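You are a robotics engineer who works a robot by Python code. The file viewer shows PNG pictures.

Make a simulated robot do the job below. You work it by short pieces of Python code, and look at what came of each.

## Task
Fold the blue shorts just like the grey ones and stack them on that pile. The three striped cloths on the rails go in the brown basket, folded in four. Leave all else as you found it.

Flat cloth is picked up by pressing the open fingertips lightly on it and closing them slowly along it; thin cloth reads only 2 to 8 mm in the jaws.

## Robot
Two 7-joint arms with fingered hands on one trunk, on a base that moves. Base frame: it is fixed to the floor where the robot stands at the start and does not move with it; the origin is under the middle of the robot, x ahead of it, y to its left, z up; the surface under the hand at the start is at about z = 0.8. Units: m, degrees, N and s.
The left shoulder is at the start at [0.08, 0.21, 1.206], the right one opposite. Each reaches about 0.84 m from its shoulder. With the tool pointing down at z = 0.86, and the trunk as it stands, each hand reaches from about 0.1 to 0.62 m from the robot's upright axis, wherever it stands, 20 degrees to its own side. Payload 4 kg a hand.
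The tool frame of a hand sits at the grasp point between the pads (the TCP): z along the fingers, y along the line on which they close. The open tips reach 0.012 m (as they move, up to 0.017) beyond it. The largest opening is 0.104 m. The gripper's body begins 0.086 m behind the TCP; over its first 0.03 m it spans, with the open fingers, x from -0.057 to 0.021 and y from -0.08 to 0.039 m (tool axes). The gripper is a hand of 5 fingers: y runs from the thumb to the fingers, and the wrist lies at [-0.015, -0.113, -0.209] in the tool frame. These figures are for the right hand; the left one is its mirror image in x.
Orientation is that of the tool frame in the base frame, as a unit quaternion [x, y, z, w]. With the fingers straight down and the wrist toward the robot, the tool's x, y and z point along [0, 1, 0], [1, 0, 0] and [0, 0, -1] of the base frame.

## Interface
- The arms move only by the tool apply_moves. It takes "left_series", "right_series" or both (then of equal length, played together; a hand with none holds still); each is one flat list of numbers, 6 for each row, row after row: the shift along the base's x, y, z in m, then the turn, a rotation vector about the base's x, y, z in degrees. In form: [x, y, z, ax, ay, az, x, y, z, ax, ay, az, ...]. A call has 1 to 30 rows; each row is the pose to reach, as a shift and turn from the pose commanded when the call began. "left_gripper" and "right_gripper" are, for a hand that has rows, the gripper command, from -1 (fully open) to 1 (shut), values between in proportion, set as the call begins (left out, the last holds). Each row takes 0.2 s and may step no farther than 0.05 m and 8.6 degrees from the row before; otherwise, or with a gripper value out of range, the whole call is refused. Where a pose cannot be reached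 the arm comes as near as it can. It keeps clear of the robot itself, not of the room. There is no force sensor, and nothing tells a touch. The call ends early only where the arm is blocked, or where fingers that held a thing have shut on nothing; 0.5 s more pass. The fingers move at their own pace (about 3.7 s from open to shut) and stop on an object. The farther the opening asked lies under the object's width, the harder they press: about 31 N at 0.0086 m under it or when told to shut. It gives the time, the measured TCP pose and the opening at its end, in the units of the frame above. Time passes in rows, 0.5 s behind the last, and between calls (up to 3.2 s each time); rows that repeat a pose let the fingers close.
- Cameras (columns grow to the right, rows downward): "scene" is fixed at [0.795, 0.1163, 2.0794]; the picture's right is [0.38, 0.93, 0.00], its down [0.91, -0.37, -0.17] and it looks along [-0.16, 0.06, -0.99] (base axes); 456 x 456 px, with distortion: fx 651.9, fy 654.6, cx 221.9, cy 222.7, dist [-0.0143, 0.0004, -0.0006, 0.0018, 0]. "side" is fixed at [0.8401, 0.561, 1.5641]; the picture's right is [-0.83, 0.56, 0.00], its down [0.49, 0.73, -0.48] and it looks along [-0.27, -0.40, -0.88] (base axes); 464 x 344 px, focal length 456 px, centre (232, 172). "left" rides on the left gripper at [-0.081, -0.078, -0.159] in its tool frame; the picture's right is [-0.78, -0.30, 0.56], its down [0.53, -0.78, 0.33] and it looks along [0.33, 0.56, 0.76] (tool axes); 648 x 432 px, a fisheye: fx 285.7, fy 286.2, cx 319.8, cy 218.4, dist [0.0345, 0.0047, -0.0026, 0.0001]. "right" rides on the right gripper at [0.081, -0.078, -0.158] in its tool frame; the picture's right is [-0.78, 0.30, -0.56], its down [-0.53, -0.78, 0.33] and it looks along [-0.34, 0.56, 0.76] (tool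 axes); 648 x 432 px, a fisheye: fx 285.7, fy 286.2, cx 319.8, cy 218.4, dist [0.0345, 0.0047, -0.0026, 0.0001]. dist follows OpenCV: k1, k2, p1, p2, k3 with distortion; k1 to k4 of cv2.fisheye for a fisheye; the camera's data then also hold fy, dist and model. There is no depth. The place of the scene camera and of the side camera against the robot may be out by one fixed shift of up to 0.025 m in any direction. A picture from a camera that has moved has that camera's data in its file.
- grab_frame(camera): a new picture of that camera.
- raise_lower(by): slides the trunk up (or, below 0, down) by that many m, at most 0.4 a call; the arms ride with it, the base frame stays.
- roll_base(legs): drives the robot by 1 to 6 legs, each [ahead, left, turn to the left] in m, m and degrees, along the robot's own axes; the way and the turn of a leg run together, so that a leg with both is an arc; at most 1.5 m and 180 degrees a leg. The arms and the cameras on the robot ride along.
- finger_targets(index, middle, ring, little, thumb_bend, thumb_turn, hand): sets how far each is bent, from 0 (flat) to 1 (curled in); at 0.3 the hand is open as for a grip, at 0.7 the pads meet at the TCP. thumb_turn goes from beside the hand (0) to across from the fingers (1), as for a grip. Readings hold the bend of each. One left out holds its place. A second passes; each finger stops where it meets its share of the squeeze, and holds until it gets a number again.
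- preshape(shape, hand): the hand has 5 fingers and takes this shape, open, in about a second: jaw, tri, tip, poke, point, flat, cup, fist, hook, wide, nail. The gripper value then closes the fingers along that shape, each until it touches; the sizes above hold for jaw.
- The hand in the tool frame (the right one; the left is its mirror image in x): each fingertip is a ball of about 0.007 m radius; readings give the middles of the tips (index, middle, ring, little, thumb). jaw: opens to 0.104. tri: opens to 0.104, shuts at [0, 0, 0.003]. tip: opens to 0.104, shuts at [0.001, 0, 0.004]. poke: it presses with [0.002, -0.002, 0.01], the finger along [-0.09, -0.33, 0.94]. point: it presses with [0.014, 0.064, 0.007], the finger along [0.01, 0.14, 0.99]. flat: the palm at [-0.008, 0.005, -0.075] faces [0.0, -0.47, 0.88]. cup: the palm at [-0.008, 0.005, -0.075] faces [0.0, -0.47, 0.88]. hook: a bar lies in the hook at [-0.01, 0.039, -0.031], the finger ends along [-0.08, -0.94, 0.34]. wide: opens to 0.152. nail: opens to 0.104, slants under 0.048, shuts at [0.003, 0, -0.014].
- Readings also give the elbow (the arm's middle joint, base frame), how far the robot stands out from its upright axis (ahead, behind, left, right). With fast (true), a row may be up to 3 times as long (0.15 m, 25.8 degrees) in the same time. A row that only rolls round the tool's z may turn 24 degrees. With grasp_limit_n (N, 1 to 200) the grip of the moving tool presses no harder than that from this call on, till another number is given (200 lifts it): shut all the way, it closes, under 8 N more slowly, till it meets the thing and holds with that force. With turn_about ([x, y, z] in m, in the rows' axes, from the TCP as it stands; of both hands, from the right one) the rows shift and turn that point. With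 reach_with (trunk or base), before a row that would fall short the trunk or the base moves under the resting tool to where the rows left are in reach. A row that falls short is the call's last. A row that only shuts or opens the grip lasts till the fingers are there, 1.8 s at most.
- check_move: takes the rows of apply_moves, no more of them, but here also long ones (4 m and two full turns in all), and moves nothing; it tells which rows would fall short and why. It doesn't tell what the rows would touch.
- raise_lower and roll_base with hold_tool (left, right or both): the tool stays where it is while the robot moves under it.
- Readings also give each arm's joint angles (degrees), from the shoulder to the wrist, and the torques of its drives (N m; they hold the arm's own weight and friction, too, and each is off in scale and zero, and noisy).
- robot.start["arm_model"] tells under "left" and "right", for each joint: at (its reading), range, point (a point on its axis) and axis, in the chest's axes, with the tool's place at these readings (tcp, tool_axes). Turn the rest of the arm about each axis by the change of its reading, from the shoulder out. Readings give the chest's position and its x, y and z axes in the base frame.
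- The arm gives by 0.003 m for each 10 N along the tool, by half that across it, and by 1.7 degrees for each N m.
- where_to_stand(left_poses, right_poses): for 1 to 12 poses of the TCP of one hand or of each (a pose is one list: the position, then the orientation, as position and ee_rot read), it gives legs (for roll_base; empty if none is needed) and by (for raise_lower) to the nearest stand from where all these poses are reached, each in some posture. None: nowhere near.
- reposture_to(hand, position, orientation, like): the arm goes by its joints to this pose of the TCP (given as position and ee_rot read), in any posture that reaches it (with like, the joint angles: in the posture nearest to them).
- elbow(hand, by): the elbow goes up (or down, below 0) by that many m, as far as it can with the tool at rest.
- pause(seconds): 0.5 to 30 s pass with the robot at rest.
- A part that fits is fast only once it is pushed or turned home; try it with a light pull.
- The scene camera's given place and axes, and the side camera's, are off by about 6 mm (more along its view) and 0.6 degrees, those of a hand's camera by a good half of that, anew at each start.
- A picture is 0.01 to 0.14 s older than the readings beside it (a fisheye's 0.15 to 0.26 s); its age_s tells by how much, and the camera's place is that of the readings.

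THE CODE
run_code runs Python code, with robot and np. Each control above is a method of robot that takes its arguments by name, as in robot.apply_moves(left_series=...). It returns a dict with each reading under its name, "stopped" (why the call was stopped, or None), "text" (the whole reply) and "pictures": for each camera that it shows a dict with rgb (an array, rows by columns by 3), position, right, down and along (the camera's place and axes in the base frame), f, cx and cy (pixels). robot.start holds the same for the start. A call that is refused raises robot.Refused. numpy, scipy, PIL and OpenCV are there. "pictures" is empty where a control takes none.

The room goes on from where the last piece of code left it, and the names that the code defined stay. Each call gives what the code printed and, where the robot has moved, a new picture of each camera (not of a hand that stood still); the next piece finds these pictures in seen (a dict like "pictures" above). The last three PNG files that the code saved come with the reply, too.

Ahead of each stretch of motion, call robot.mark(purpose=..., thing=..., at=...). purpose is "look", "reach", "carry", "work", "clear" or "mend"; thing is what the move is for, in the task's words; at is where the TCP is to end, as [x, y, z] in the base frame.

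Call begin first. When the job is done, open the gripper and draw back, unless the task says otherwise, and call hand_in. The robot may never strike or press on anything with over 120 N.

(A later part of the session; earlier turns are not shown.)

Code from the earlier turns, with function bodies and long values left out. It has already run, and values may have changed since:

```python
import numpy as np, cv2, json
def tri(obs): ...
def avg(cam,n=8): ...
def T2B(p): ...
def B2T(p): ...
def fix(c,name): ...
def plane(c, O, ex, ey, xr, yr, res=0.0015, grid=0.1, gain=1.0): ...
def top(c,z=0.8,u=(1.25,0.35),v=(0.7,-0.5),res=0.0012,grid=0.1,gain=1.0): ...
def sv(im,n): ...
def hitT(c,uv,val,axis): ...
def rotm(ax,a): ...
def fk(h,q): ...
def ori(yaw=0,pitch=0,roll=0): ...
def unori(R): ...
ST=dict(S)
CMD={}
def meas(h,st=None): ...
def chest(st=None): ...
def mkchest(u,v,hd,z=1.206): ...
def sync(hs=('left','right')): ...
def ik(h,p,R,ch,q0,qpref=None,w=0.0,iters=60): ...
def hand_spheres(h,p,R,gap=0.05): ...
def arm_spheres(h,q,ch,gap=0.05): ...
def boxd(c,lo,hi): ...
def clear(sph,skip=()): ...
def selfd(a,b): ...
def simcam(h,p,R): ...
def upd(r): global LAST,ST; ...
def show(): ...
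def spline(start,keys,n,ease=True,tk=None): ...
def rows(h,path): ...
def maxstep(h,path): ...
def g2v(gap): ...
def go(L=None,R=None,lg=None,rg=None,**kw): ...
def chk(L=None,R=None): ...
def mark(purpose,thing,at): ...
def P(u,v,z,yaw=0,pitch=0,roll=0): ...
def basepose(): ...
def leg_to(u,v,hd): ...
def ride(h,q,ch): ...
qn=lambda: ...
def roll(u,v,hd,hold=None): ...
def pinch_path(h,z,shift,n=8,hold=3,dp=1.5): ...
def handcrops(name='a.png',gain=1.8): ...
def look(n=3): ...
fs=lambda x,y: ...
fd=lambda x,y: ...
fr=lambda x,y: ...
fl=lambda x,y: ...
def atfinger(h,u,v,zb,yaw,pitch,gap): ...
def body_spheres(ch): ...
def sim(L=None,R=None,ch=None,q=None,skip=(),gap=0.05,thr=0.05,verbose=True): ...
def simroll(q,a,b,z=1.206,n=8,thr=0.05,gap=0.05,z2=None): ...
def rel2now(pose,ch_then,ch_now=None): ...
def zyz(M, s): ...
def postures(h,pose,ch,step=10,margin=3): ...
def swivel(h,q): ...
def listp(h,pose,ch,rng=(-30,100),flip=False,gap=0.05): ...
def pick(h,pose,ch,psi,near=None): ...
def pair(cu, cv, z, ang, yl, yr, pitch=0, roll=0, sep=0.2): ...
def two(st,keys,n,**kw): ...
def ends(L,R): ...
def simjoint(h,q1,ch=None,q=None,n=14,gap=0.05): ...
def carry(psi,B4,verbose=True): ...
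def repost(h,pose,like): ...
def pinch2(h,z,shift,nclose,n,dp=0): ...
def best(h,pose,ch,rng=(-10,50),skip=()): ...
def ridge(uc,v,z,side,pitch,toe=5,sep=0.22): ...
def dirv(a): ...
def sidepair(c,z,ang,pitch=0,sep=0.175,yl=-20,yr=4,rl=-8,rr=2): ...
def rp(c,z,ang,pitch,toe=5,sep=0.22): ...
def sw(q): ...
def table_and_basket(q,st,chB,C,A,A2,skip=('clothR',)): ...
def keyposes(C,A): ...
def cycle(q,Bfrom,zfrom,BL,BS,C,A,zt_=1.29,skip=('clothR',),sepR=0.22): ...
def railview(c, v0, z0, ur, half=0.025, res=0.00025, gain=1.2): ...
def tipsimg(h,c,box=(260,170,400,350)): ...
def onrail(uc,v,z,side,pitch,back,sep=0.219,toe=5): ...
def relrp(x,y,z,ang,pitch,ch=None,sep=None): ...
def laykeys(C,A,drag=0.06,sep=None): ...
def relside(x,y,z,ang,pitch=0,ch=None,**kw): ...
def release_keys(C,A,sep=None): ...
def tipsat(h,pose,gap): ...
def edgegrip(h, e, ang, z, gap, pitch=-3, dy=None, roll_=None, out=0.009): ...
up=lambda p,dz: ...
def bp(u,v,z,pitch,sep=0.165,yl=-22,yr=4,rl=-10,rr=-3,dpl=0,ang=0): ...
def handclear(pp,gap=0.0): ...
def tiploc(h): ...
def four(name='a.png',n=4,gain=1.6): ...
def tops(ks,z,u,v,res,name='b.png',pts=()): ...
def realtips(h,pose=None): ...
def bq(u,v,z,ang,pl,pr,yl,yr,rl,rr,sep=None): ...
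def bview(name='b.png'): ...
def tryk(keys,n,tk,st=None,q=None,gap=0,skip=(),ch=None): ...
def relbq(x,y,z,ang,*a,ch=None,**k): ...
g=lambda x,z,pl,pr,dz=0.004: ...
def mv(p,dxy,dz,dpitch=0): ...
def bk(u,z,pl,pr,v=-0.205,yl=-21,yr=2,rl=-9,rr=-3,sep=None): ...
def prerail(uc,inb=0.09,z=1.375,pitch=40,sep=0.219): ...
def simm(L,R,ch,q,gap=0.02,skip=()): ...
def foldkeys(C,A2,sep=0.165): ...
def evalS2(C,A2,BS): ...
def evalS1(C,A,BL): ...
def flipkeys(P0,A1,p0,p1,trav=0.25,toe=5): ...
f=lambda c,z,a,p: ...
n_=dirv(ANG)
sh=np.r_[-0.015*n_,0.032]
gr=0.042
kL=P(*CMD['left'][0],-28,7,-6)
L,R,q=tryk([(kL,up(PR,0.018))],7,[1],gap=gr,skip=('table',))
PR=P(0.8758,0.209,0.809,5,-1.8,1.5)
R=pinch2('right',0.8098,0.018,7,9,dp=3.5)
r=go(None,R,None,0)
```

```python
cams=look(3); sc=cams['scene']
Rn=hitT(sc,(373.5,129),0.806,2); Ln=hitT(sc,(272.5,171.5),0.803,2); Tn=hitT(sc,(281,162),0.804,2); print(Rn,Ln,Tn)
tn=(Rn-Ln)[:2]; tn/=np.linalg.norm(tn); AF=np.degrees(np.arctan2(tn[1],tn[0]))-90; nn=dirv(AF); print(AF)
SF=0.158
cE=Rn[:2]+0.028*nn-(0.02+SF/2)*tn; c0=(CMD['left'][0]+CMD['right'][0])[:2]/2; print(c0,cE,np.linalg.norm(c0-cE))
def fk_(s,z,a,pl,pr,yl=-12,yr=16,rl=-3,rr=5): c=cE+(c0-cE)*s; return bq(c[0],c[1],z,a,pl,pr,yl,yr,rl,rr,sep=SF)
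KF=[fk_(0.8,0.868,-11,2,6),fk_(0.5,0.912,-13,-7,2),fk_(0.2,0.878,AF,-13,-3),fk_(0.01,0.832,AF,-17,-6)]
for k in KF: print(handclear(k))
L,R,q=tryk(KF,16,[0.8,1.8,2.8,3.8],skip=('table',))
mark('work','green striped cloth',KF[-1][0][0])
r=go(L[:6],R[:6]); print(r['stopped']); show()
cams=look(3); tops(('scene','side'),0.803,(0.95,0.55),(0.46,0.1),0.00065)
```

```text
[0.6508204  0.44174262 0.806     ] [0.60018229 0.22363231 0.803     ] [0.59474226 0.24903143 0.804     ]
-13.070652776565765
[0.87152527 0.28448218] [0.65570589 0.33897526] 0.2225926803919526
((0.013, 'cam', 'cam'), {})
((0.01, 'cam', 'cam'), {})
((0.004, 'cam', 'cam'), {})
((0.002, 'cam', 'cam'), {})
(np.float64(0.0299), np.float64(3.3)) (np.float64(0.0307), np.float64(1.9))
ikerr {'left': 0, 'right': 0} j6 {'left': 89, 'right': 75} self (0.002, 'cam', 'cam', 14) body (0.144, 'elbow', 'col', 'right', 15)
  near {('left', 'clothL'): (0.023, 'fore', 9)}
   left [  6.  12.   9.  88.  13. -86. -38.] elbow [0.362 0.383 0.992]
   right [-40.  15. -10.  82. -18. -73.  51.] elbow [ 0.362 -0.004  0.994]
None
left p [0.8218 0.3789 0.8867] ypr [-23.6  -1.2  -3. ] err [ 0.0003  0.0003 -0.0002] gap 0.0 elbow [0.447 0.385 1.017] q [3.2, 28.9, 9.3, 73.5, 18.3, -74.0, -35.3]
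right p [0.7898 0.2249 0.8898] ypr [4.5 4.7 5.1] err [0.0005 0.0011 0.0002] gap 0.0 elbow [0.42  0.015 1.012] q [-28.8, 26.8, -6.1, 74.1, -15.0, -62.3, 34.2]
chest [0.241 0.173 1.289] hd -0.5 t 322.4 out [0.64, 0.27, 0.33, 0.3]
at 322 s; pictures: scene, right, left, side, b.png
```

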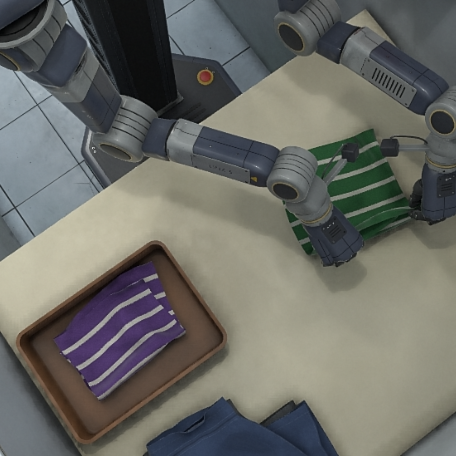

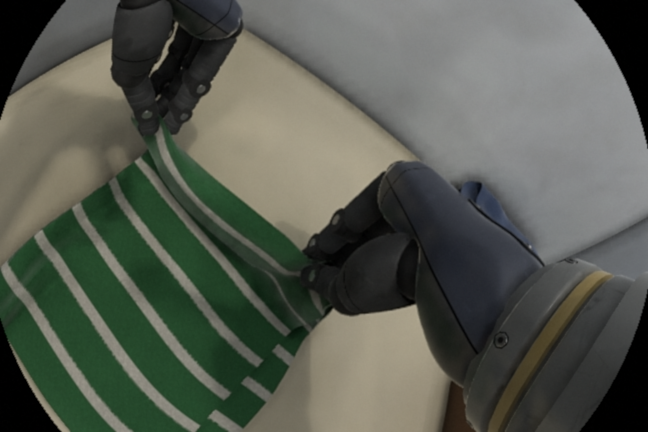

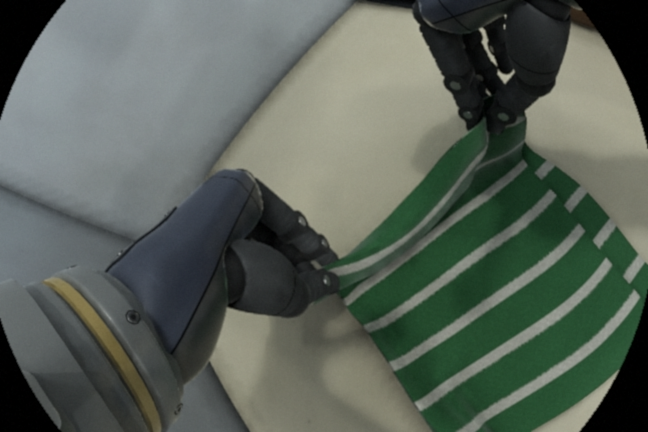

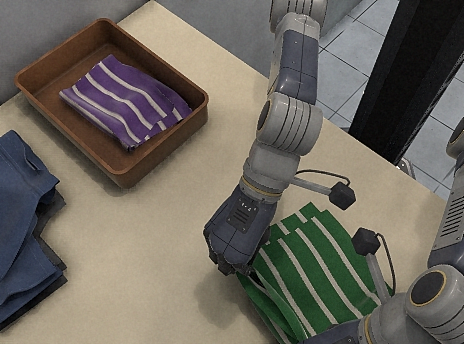

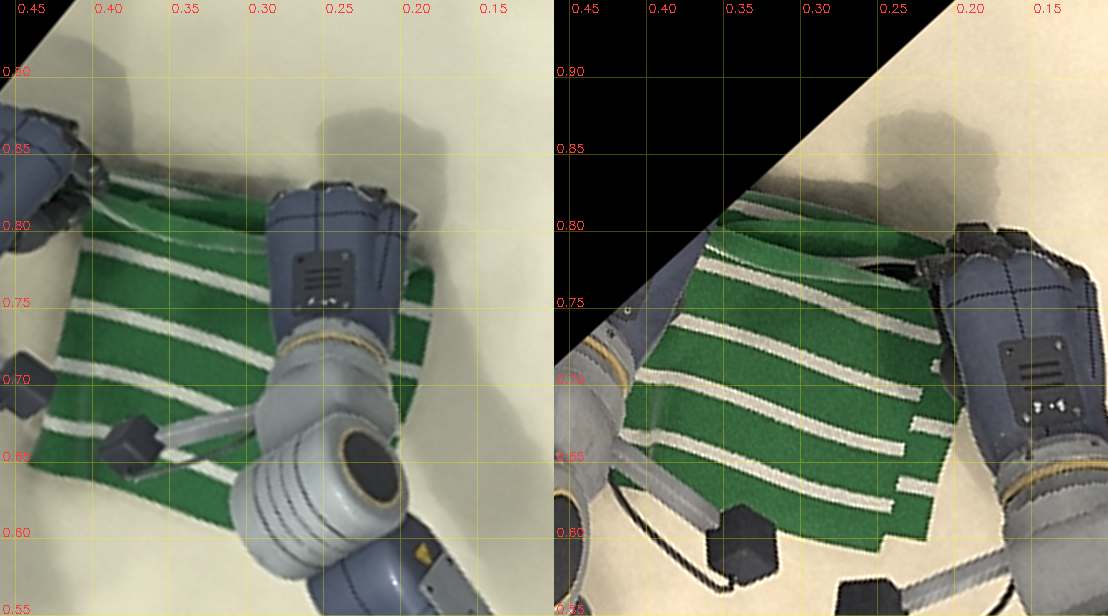

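```python
KF=[fk_(0.5,0.912,-13,-7,2,rr=6),fk_(0.2,0.878,AF,-13,-3,rr=8),fk_(0.01,0.831,AF,-17,-6,rr=8)]
L,R,q=tryk(KF,11,[0.7,1.7,2.7],skip=('table',))
r=go(L,R); print(r['stopped']); show()
cams=look(3); tops(('scene','side','right'),0.806,(0.85,0.55),(0.48,0.15),0.00065)
```

```text
(np.float64(0.0316), np.float64(2.3)) (np.float64(0.0314), np.float64(2.1))
ikerr {'left': 0, 'right': 0} j6 {'left': 89, 'right': 73} self (0.007, 'cam', 'cam', 10) body (0.142, 'elbow', 'col', 'right', 9)
  near {('left', 'clothL'): (0.023, 'fore', 5)}
   left [  7.  12.   9.  88.  13. -86. -38.] elbow [0.362 0.383 0.992]
   right [-40.  13. -10.  84. -16. -70.  51.] elbow [ 0.357 -0.01   0.992]
None
left p [0.6753 0.4167 0.8313] ypr [-25.  -17.1  -3.2] err [-0.0004  0.0014  0.0003] gap 0.0 elbow [0.361 0.383 0.991] q [7.0, 11.8, 8.5, 88.6, 13.0, -86.5, -37.7]
right p [0.6403 0.2623 0.8315] ypr [ 2.9 -6.2  7.8] err [0.0003 0.0009 0.0005] gap 0.0 elbow [ 0.356 -0.009  0.993] q [-39.6, 13.3, -9.8, 83.8, -16.0, -70.7, 51.2]
chest [0.24  0.173 1.289] hd -0.5 t 325.1 out [0.51, 0.27, 0.34, 0.3]
at 325 s; pictures: scene, right, left, side, b.png
```

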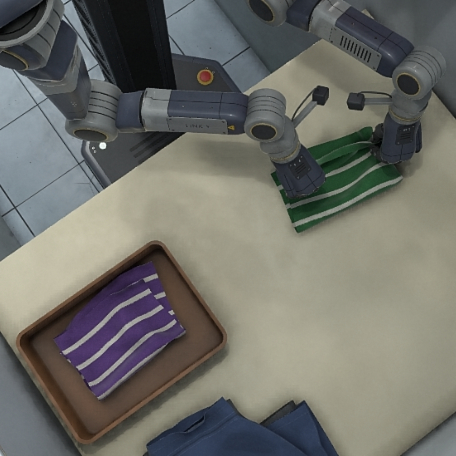

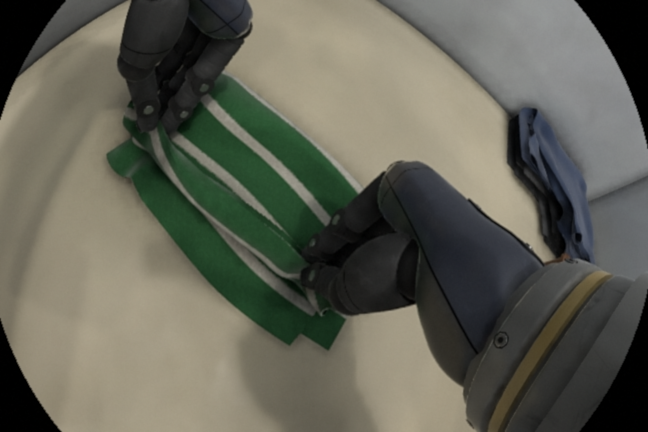

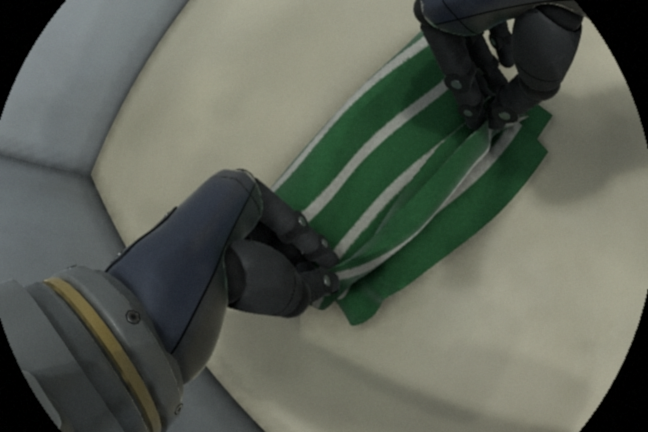

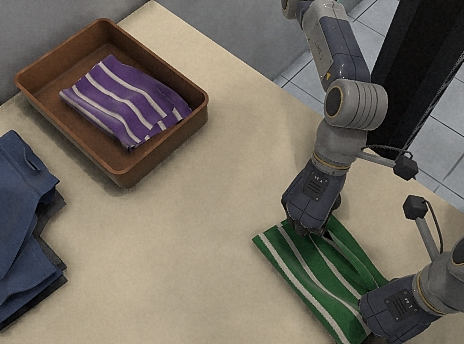

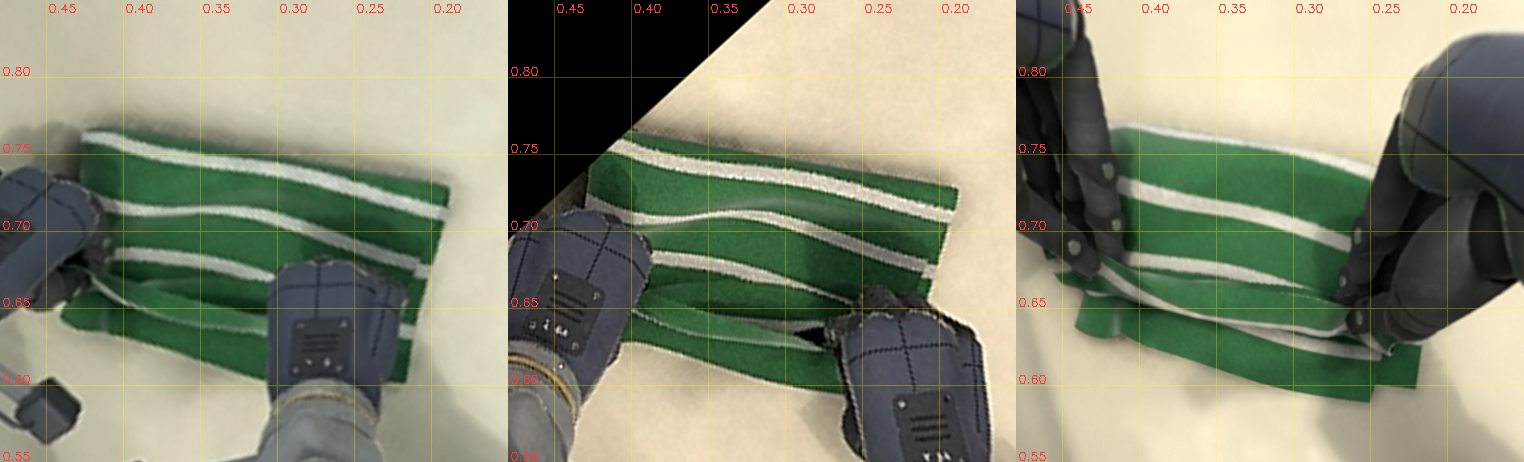

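```python
ANG=-9.2; n_=dirv(ANG); t2=dirv(ANG+90); gl=gr=0.034
PL=edgegrip('left',[0.7635,0.401],ANG,0.811,gl,-1,-10,-3,out=0.009); PR=edgegrip('right',[0.736,0.234],ANG,0.811,gr,-1,15,6,out=0.009)
print(np.linalg.norm(PL[0]-PR[0]),handclear((PL,PR),gl))
cl,cr=CMD['left'][0][:2],CMD['right'][0][:2]; nn=dirv(AF); tn=dirv(AF+90)
keys=[(P(*(cl-0.003*nn),0.826,-24,-17,-3),P(*(cr-0.003*nn),0.826,3,-7,8)),(P(*(cl-0.018*nn),0.826,-23,-17,-3),P(*(cr-0.018*nn-0.002*tn),0.826,3,-8,9)),(P(*(cl-0.043*nn-0.002*tn),0.837,-21,-16,-2),P(*(cr-0.043*nn-0.006*tn),0.837,4,-8,10)),
      (P(*(cl-0.02*nn-0.008*tn),0.875,-20,-10,-2),P(*(cr-0.02*nn-0.015*tn),0.875,5,-4,9)),(up(PL,0.045),up(PR,0.045)),(up(PL,0.022),up(PR,0.022))]
L,R,q=tryk(keys,20,[1,3.2,5,6.6,9,10.5],gap=0.034,skip=('table',))
```

```text
0.1588744660631326 ((0.003, 'cam', 'cam'), {})
(np.float64(0.0368), np.float64(3.2)) (np.float64(0.0411), np.float64(2.2))
ikerr {'left': 0, 'right': 0} j6 {'left': 87, 'right': 75} self (0.003, 'cam', 'cam', 14) body (0.119, 'elbow', 'col', 'left', 9)
  near {('left', 'clothL'): (-0.014, 'wrist', 10)}
   left [  6.  13.   9.  83.  21. -68. -36.] elbow [0.368 0.383 0.993]
   right [-33.  20.  -6.  74. -15. -61.  39.] elbow [0.388 0.006 1.001]
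at 325 s; pictures: none, as the robot has not moved
```

```python
keys[2]=(P(*(cl-0.042*nn-0.008*tn),0.836,-19,-17,0),P(*(cr-0.042*nn-0.012*tn),0.836,6,-8,11))
keys[3]=(P(*(cl-0.018*nn-0.04*tn),0.872,-18,-12,0),P(*(cr-0.018*nn-0.05*tn),0.872,6,-4,10))
keys[4]=((PL[0]+[-0.01,-0.012,0.045],PL[1]),(PR[0]+[-0.01,-0.015,0.045],PR[1]))
L,R=two(CMD,keys,20,tk=[1,3.2,5,6.8,9,10.5]); q,m=simm(L,R,chest(),qn(),0.034); print(m,maxstep('left',L),maxstep('right',R))
if m['obs'][0]>0.008 and m['self']>-0.003:
    mark('clear','green striped cloth',keys[3][0][0])
    r=go(L[:12],R[:12],gl,gr); print(r['stopped'])
    mark('reach','green striped cloth',PL[0])
    r=go(L[12:],R[12:]); print(r['stopped']); show()
    cams=look(3); tops(('left','right','side'),0.808,(0.83,0.56),(0.48,0.16),0.00064,pts=list(realtips('left'))+list(realtips('right')))
```

```text
{'ik': 0, 'j6': 85, 'self': 0.003, 'body': 0.115, 'obs': (0.006, 'l:clothL:wrist'), 'j4': 73, 'jl': 29} (np.float64(0.0364), np.float64(3.9)) (np.float64(0.0423), np.float64(1.9))
at 325 s; pictures: none, as the robot has not moved
```

```python
mark('clear','green striped cloth',keys[3][0][0])
r=go(L[:12],R[:12],gl,gr); print(r['stopped'])
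mark('reach','green striped cloth',PL[0])
r=go(L[12:],R[12:]); print(r['stopped']); show()
cams=look(3); tops(('left','right','side'),0.808,(0.83,0.56),(0.48,0.16),0.00064,pts=list(realtips('left'))+list(realtips('right')))
```

```text
None
None
left p [0.7498 0.4003 0.8325] ypr [-19.1  -0.9  -3.2] err [ 0.0003  0.0013 -0.0005] gap 0.0343 elbow [0.366 0.384 0.992] q [6.9, 12.8, 8.4, 83.3, 21.4, -67.7, -36.4]
right p [0.725  0.2433 0.8336] ypr [ 6.  -1.1  6.1] err [0.0003 0.0012 0.0006] gap 0.0343 elbow [0.387 0.006 1.   ] q [-33.5, 20.0, -6.3, 74.4, -14.5, -61.4, 39.0]
chest [0.24  0.173 1.289] hd -0.5 t 330.9 out [0.58, 0.27, 0.34, 0.3]
at 331 s; pictures: scene, right, left, side, b.png
```

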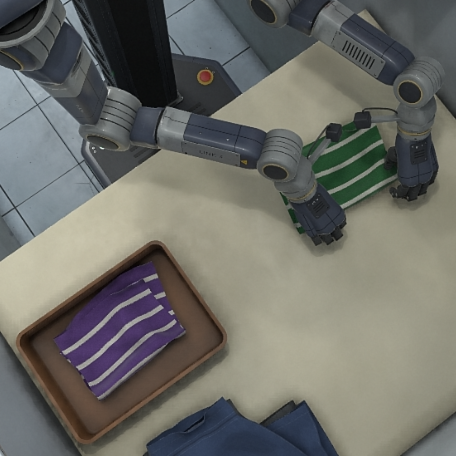

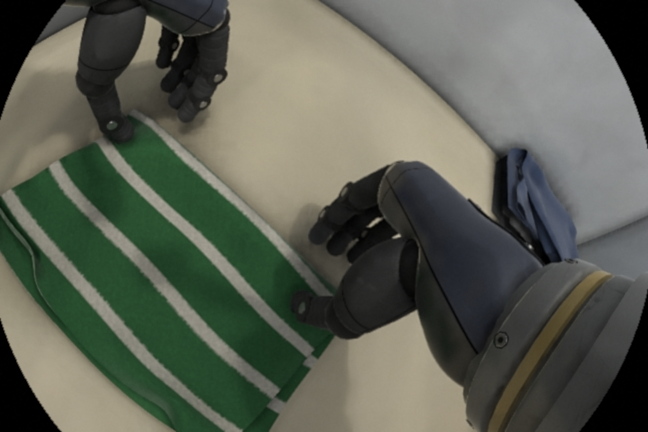

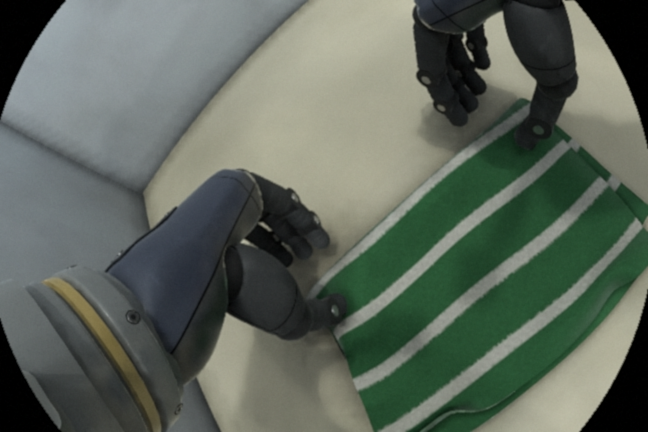

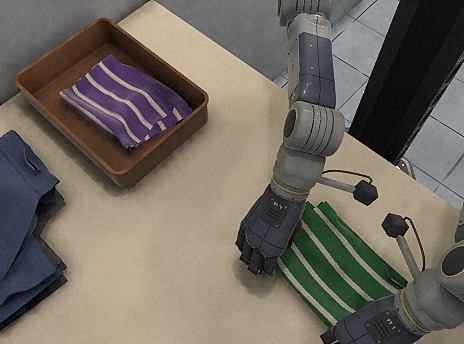

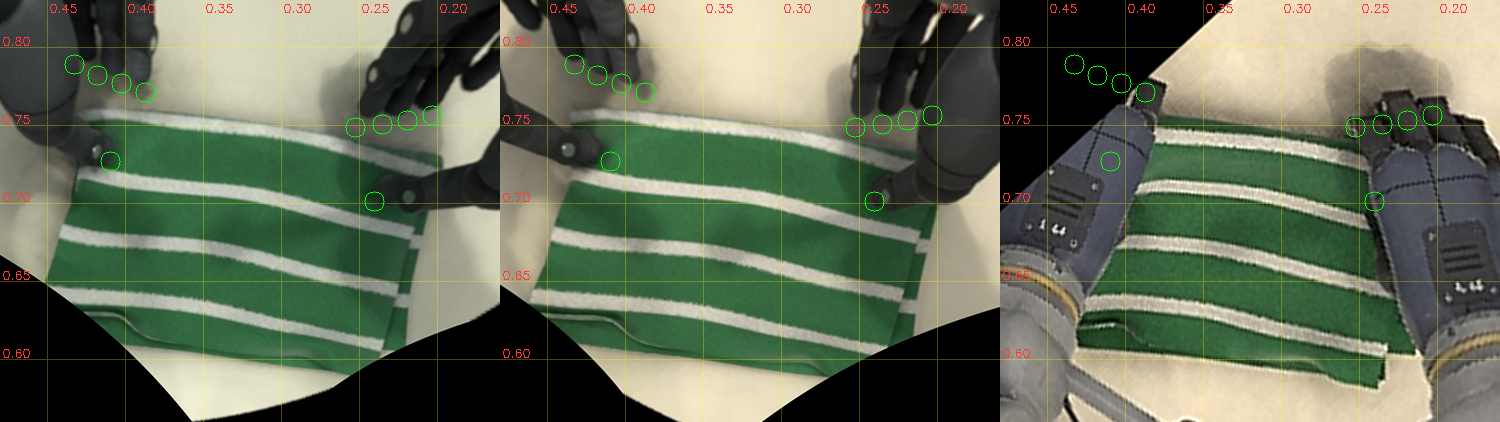

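```python
pl=CMD['left'][0][:2]+[-0.004,-0.002]; pr=CMD['right'][0][:2]+[0.000,-0.008]
PL=P(pl[0],pl[1],0.811,-19,-1.5,-3); PR=P(pr[0],pr[1],0.811,6,-1,5.5); print(handclear((PL,PR),gl))
L,R=two(CMD,[(PL,PR)],4,tk=[1])
r=go(L,R); print(r['stopped'])
mark('work','green striped cloth',PL[0])
L=pinch2('left',0.8122,0.014,6,8,dp=5); R=pinch2('right',0.8122,0.014,6,8,dp=5)
r=go(L,R,0,0); print(r['stopped']); show()
four()
for h in('left','right'): print(h,ST[h+'_bend'],ST[h+'_fingertips'])
```

```text
((0.007, 'cam', 'cam'), {})
None
None
left p [0.7335 0.402  0.8157] ypr [-19.1   3.6  -3.1] err [0.0012 0.0004 0.0035] gap 0.0 elbow [0.335 0.38  0.989] q [8.0, 6.8, 9.4, 84.8, 27.4, -61.2, -42.2]
right p [0.7122 0.2342 0.8157] ypr [6.  4.3 6. ] err [0.0015 0.0015 0.0035] gap 0.0 elbow [ 0.359 -0.012  0.993] q [-34.1, 13.7, -7.3, 76.6, -20.6, -53.9, 43.7]
chest [0.239 0.173 1.289] hd -0.5 t 334.2 out [0.54, 0.27, 0.35, 0.3]
left [0.67, 0.7, 0.71, 0.72, 0.7, 1.0] [[-0.0068, 0.0067, 0.0051], [0.0107, 0.0063, 0.0056], [0.0283, 0.001, 0.0006], [0.0419, 0.0015, -0.0115], [-0.0003, -0.0092, 0.0028]]
right [0.69, 0.7, 0.72, 0.72, 0.7, 1.0] [[0.0064, 0.0036, 0.0036], [-0.0103, 0.0038, 0.0044], [-0.0285, -0.0006, 0.0006], [-0.0431, 0.0011, -0.0119], [0.0019, -0.0092, 0.0025]]
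at 335 s; pictures: scene, right, left, side, a.png
```

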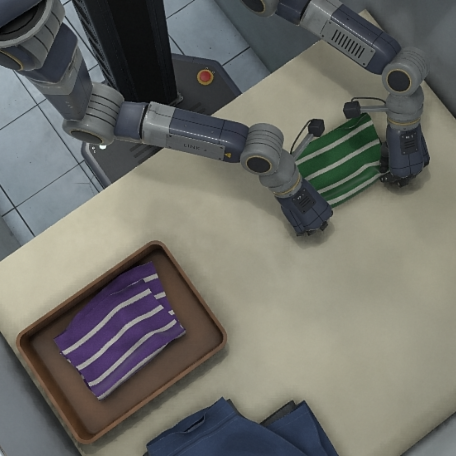

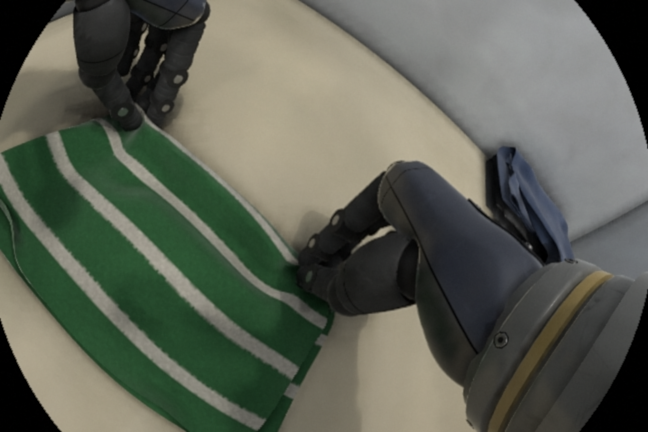

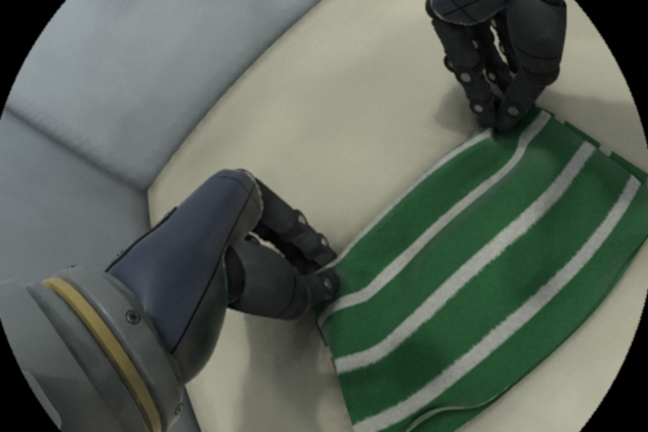

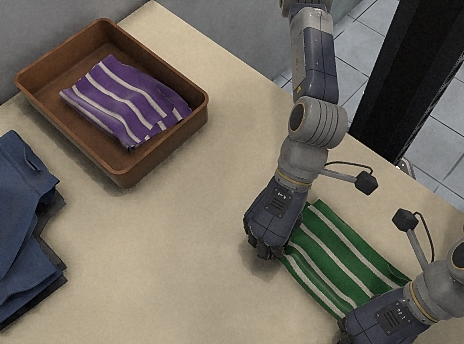

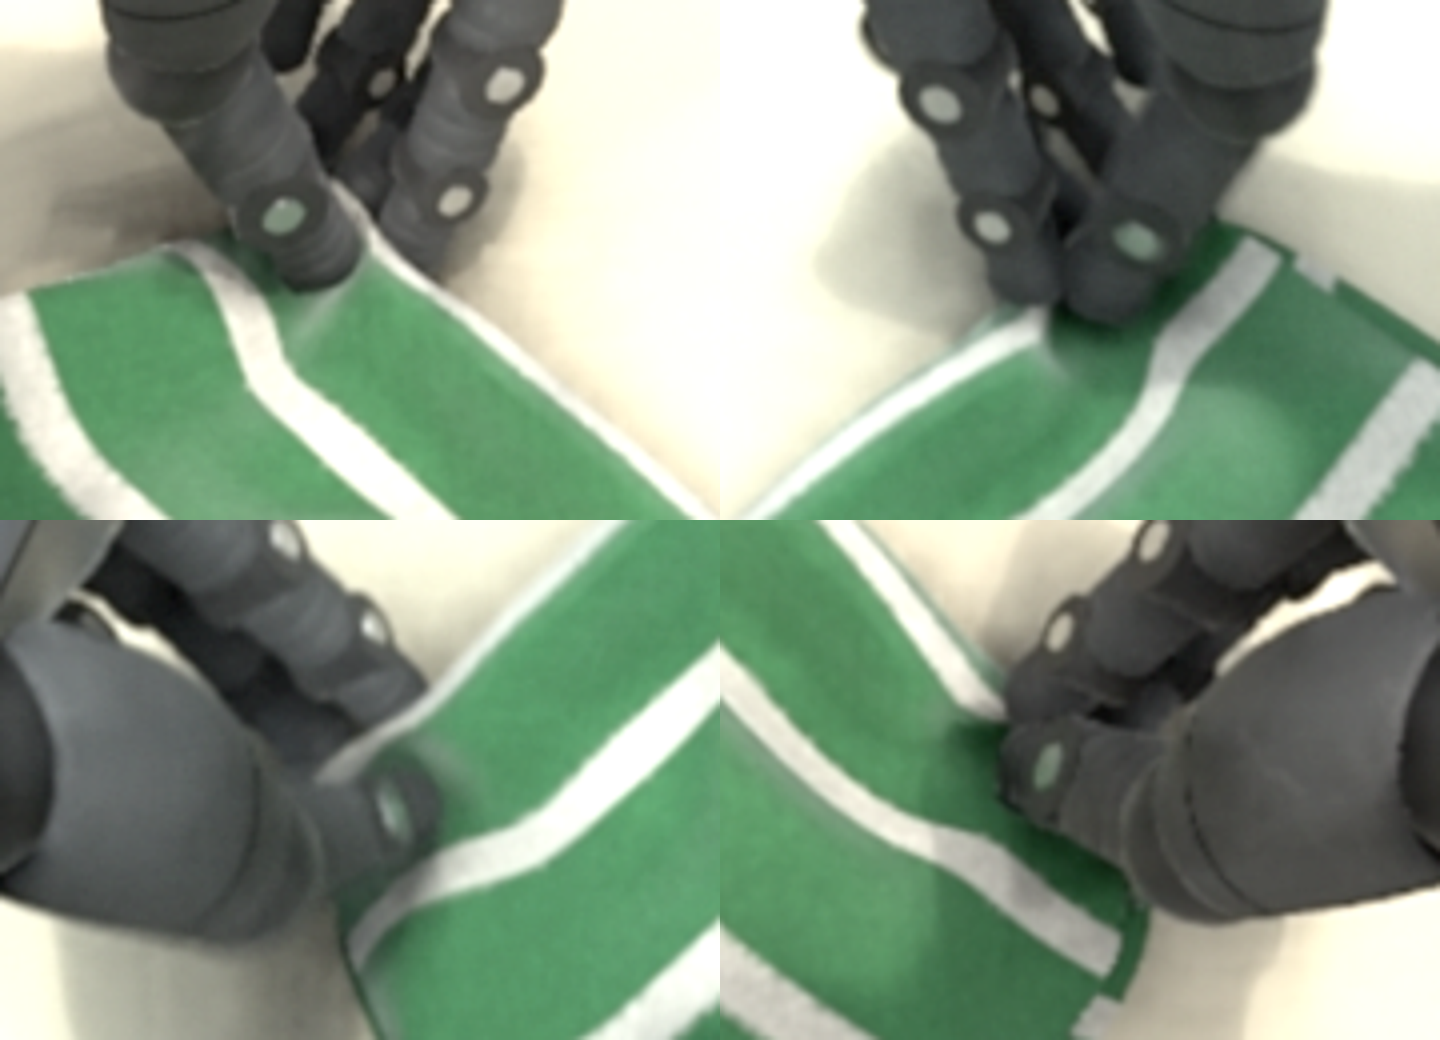

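```python
sh=np.r_[-0.004*n_,0.026]
L,R=two(CMD,[((CMD['left'][0]+sh,CMD['left'][1]),(CMD['right'][0]+sh,CMD['right'][1]))],3,tk=[1])
mark('carry','green striped cloth',L[-1][0])
r=go(L,R); print(r['stopped'])
four()
for h in('left','right'): print(h,ST[h+'_bend'],ST[h+'_fingertips'])
cams=look(3); tops(('left','right','side'),0.808,(0.80,0.56),(0.46,0.16),0.0006)
```

```text
None
left [0.67, 0.7, 0.71, 0.72, 0.7, 1.0] [[-0.0078, 0.0073, 0.0053], [0.0123, 0.0054, 0.0038], [0.0283, 0.001, 0.0006], [0.0417, 0.0006, -0.0124], [-0.0003, -0.0081, 0.0029]]
right [0.68, 0.71, 0.72, 0.72, 0.71, 1.0] [[0.007, 0.0041, 0.0054], [-0.0074, 0.0034, 0.0042], [-0.0285, -0.0006, 0.0006], [-0.0431, 0.0011, -0.0119], [0.0019, -0.0064, 0.0032]]
at 338 s; pictures: scene, right, left, side, a.png, b.png
```

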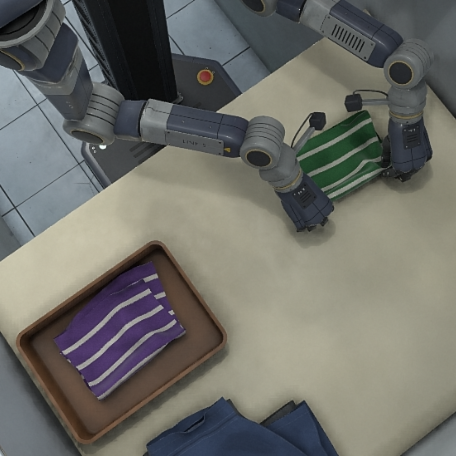

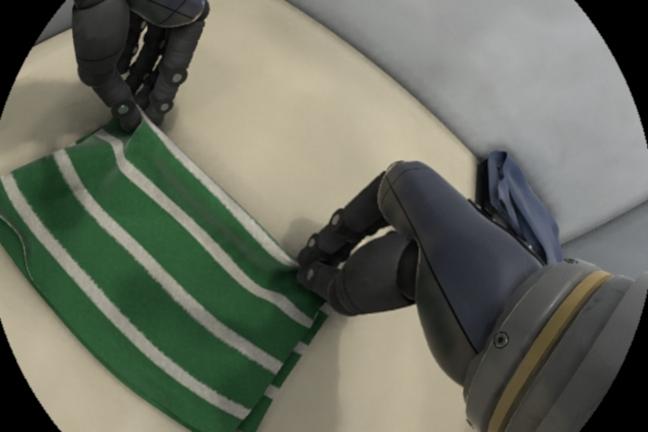

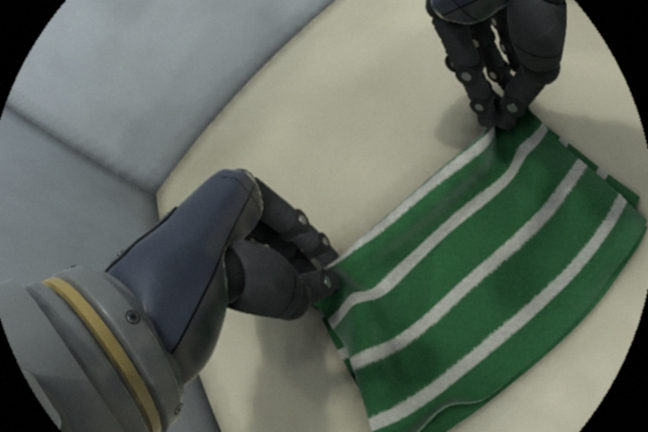

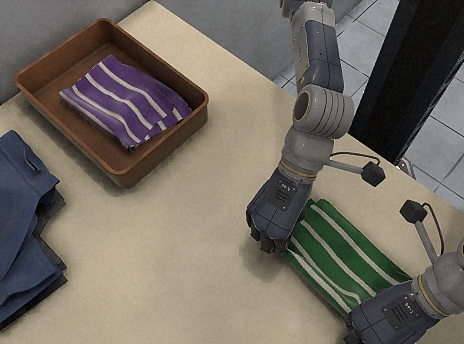

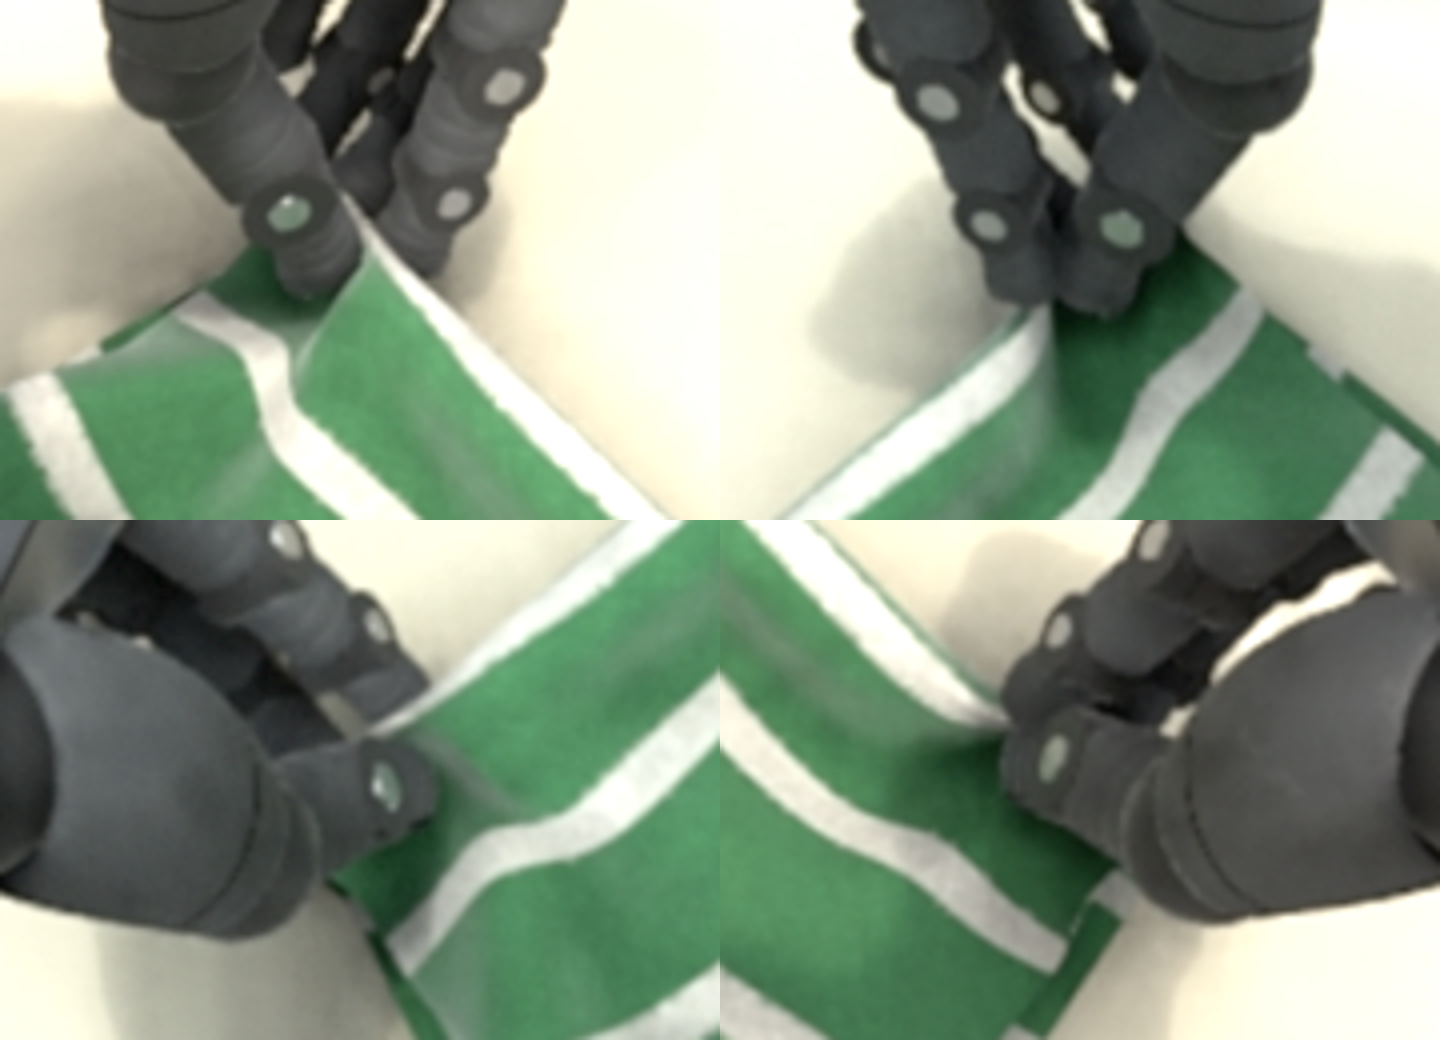

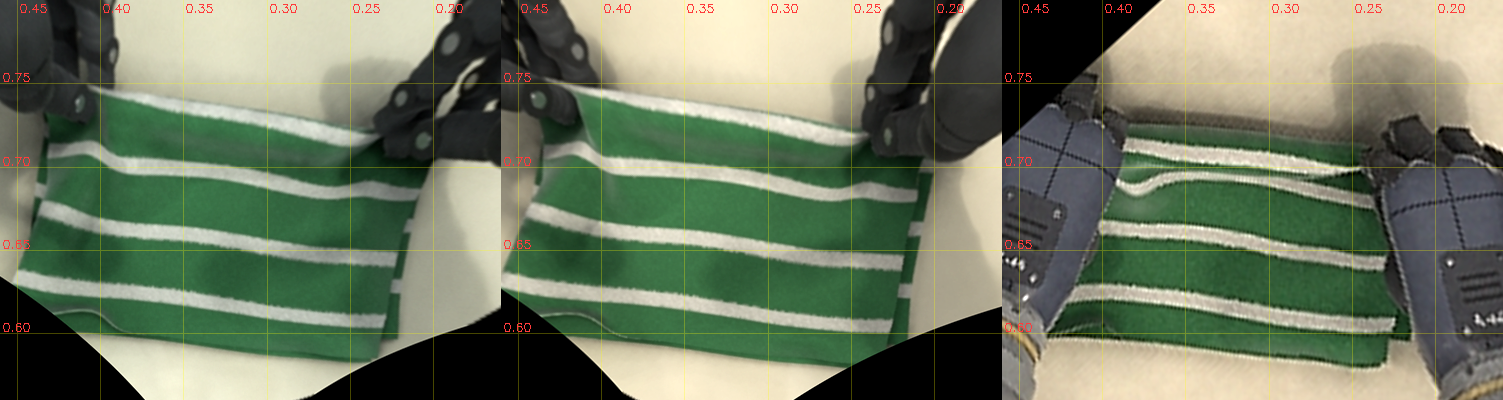

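```python
gr=0.036
PR=edgegrip('right',[0.724,0.232],ANG,0.8105,gr,1,15,3,out=0.009); print(PR[0])
kL=(CMD['left'][0]+[0.004,0,-0.008],ori(-21,4,-6))
k1=(kL,P(0.712,0.234,0.826,6,3,4)); k2=(kL,up(PR,0.022))
print(handclear(k2,gr),handclear((kL,PR),gr))
L,R=two(CMD,[k1,k2],7,tk=[1,2.2])
mark('mend','green striped cloth',PR[0])
r=go(L,R,0,gr); print(r['stopped']); show()
cams=look(3); tops(('left','right'),0.808,(0.78,0.62),(0.44,0.16),0.0004,pts=list(realtips('right')))
```

```text
[0.71162274 0.24065329 0.8105    ]
((0.015, 'cam', 'cam'), {'lclothL': (0.029, 'wrist')}) ((0.017, 'cam', 'cam'), {'lclothL': (0.029, 'wrist')})
None
left p [0.7326 0.4033 0.8303] ypr [-21.1   4.   -6.3] err [0.0003 0.0011 0.0001] gap 0.0 elbow [0.345 0.382 0.99 ] q [9.7, 8.7, 10.6, 85.2, 31.0, -67.0, -44.8]
right p [0.7123 0.2414 0.8332] ypr [5.6 1.4 3. ] err [0.0007 0.0007 0.0007] gap 0.0365 elbow [0.376 0.001 0.997] q [-35.4, 17.7, -7.9, 76.6, -20.2, -62.3, 42.7]
chest [0.24  0.173 1.289] hd -0.5 t 339.3 out [0.54, 0.27, 0.37, 0.3]
at 339 s; pictures: scene, right, left, side, b.png
```

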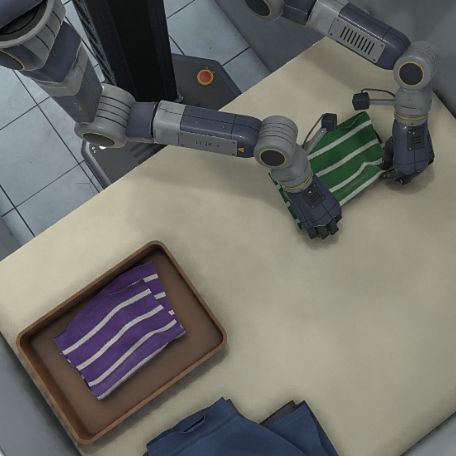

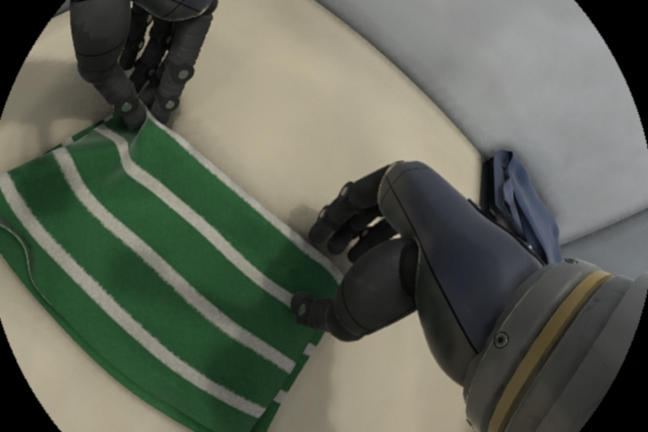

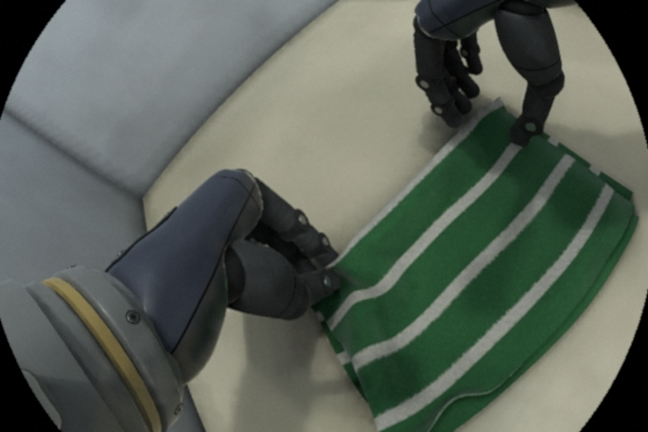

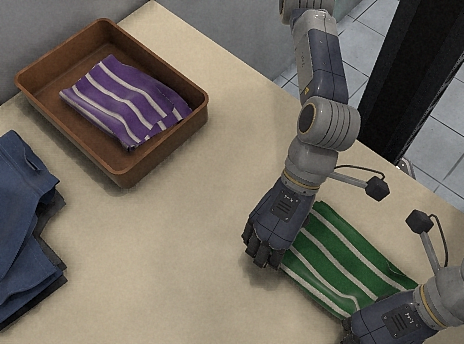

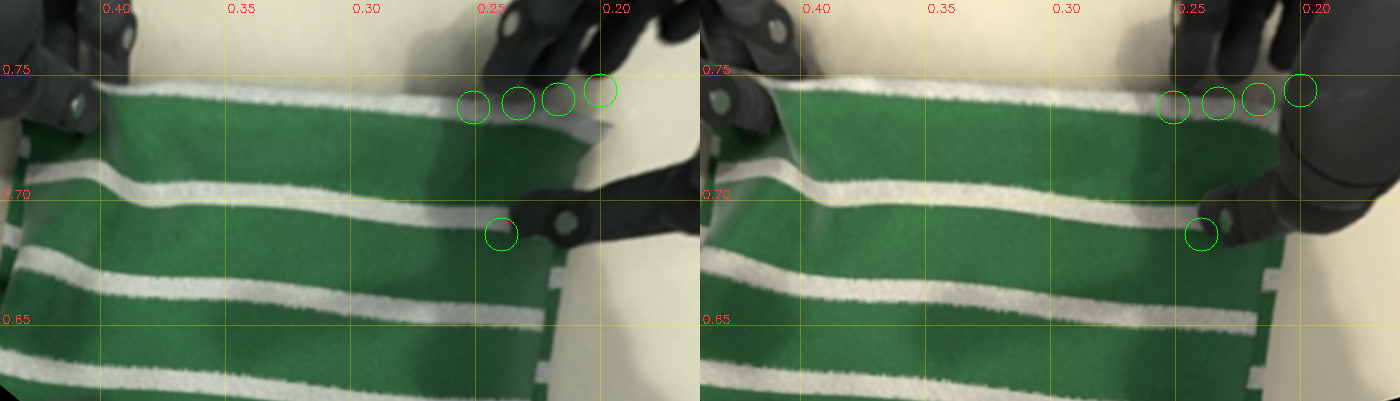

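```python
PR=P(0.723,0.2385,0.8103,5,1,2.5)
R=spline(CMD['right'],[up(PR,0.014),PR],4)
r=go(None,R); print(r['stopped']); show()
R=pinch2('right',0.8115,0.014,6,8,dp=4)
r=go(None,R,None,0); print(r['stopped']); show()
four(); print(ST['right_bend'],ST['right_fingertips'])
```

```text
None
left p [0.7318 0.403  0.8306] ypr [-21.1   4.   -6.3] err [-0.0005  0.0007  0.0004] gap 0.0 elbow [0.345 0.382 0.99 ] q [9.7, 8.7, 10.6, 85.2, 31.0, -67.0, -44.8]
right p [0.7234 0.2401 0.8146] ypr [5.2 1.  2.8] err [0.0004 0.0016 0.0043] gap 0.037 elbow [0.383 0.005 1.   ] q [-34.8, 19.3, -7.5, 71.1, -20.4, -58.9, 43.4]
chest [0.239 0.173 1.289] hd -0.5 t 340.5 out [0.55, 0.27, 0.37, 0.3]
None
left p [0.7324 0.4029 0.8304] ypr [-21.1   4.   -6.3] err [0.     0.0007 0.0002] gap 0.0 elbow [0.345 0.383 0.99 ] q [9.7, 8.8, 10.6, 85.1, 31.0, -67.0, -44.8]
right p [0.7104 0.239  0.8163] ypr [5.3 5.  2.7] err [0.0014 0.0018 0.0048] gap 0.0 elbow [ 0.365 -0.006  0.994] q [-35.9, 15.0, -8.6, 75.2, -25.3, -56.8, 47.7]
chest [0.239 0.173 1.289] hd -0.5 t 342.5 out [0.54, 0.27, 0.37, 0.3]
[0.71, 0.7, 0.71, 0.72, 0.7, 1.0] [[0.0071, -0.0019, 0.0019], [-0.011, 0.0038, 0.0047], [-0.0279, 0.001, -0.0002], [-0.0415, 0.0015, -0.0123], [-0.0001, -0.0089, 0.0028]]
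at 343 s; pictures: scene, right, side, a.png
```

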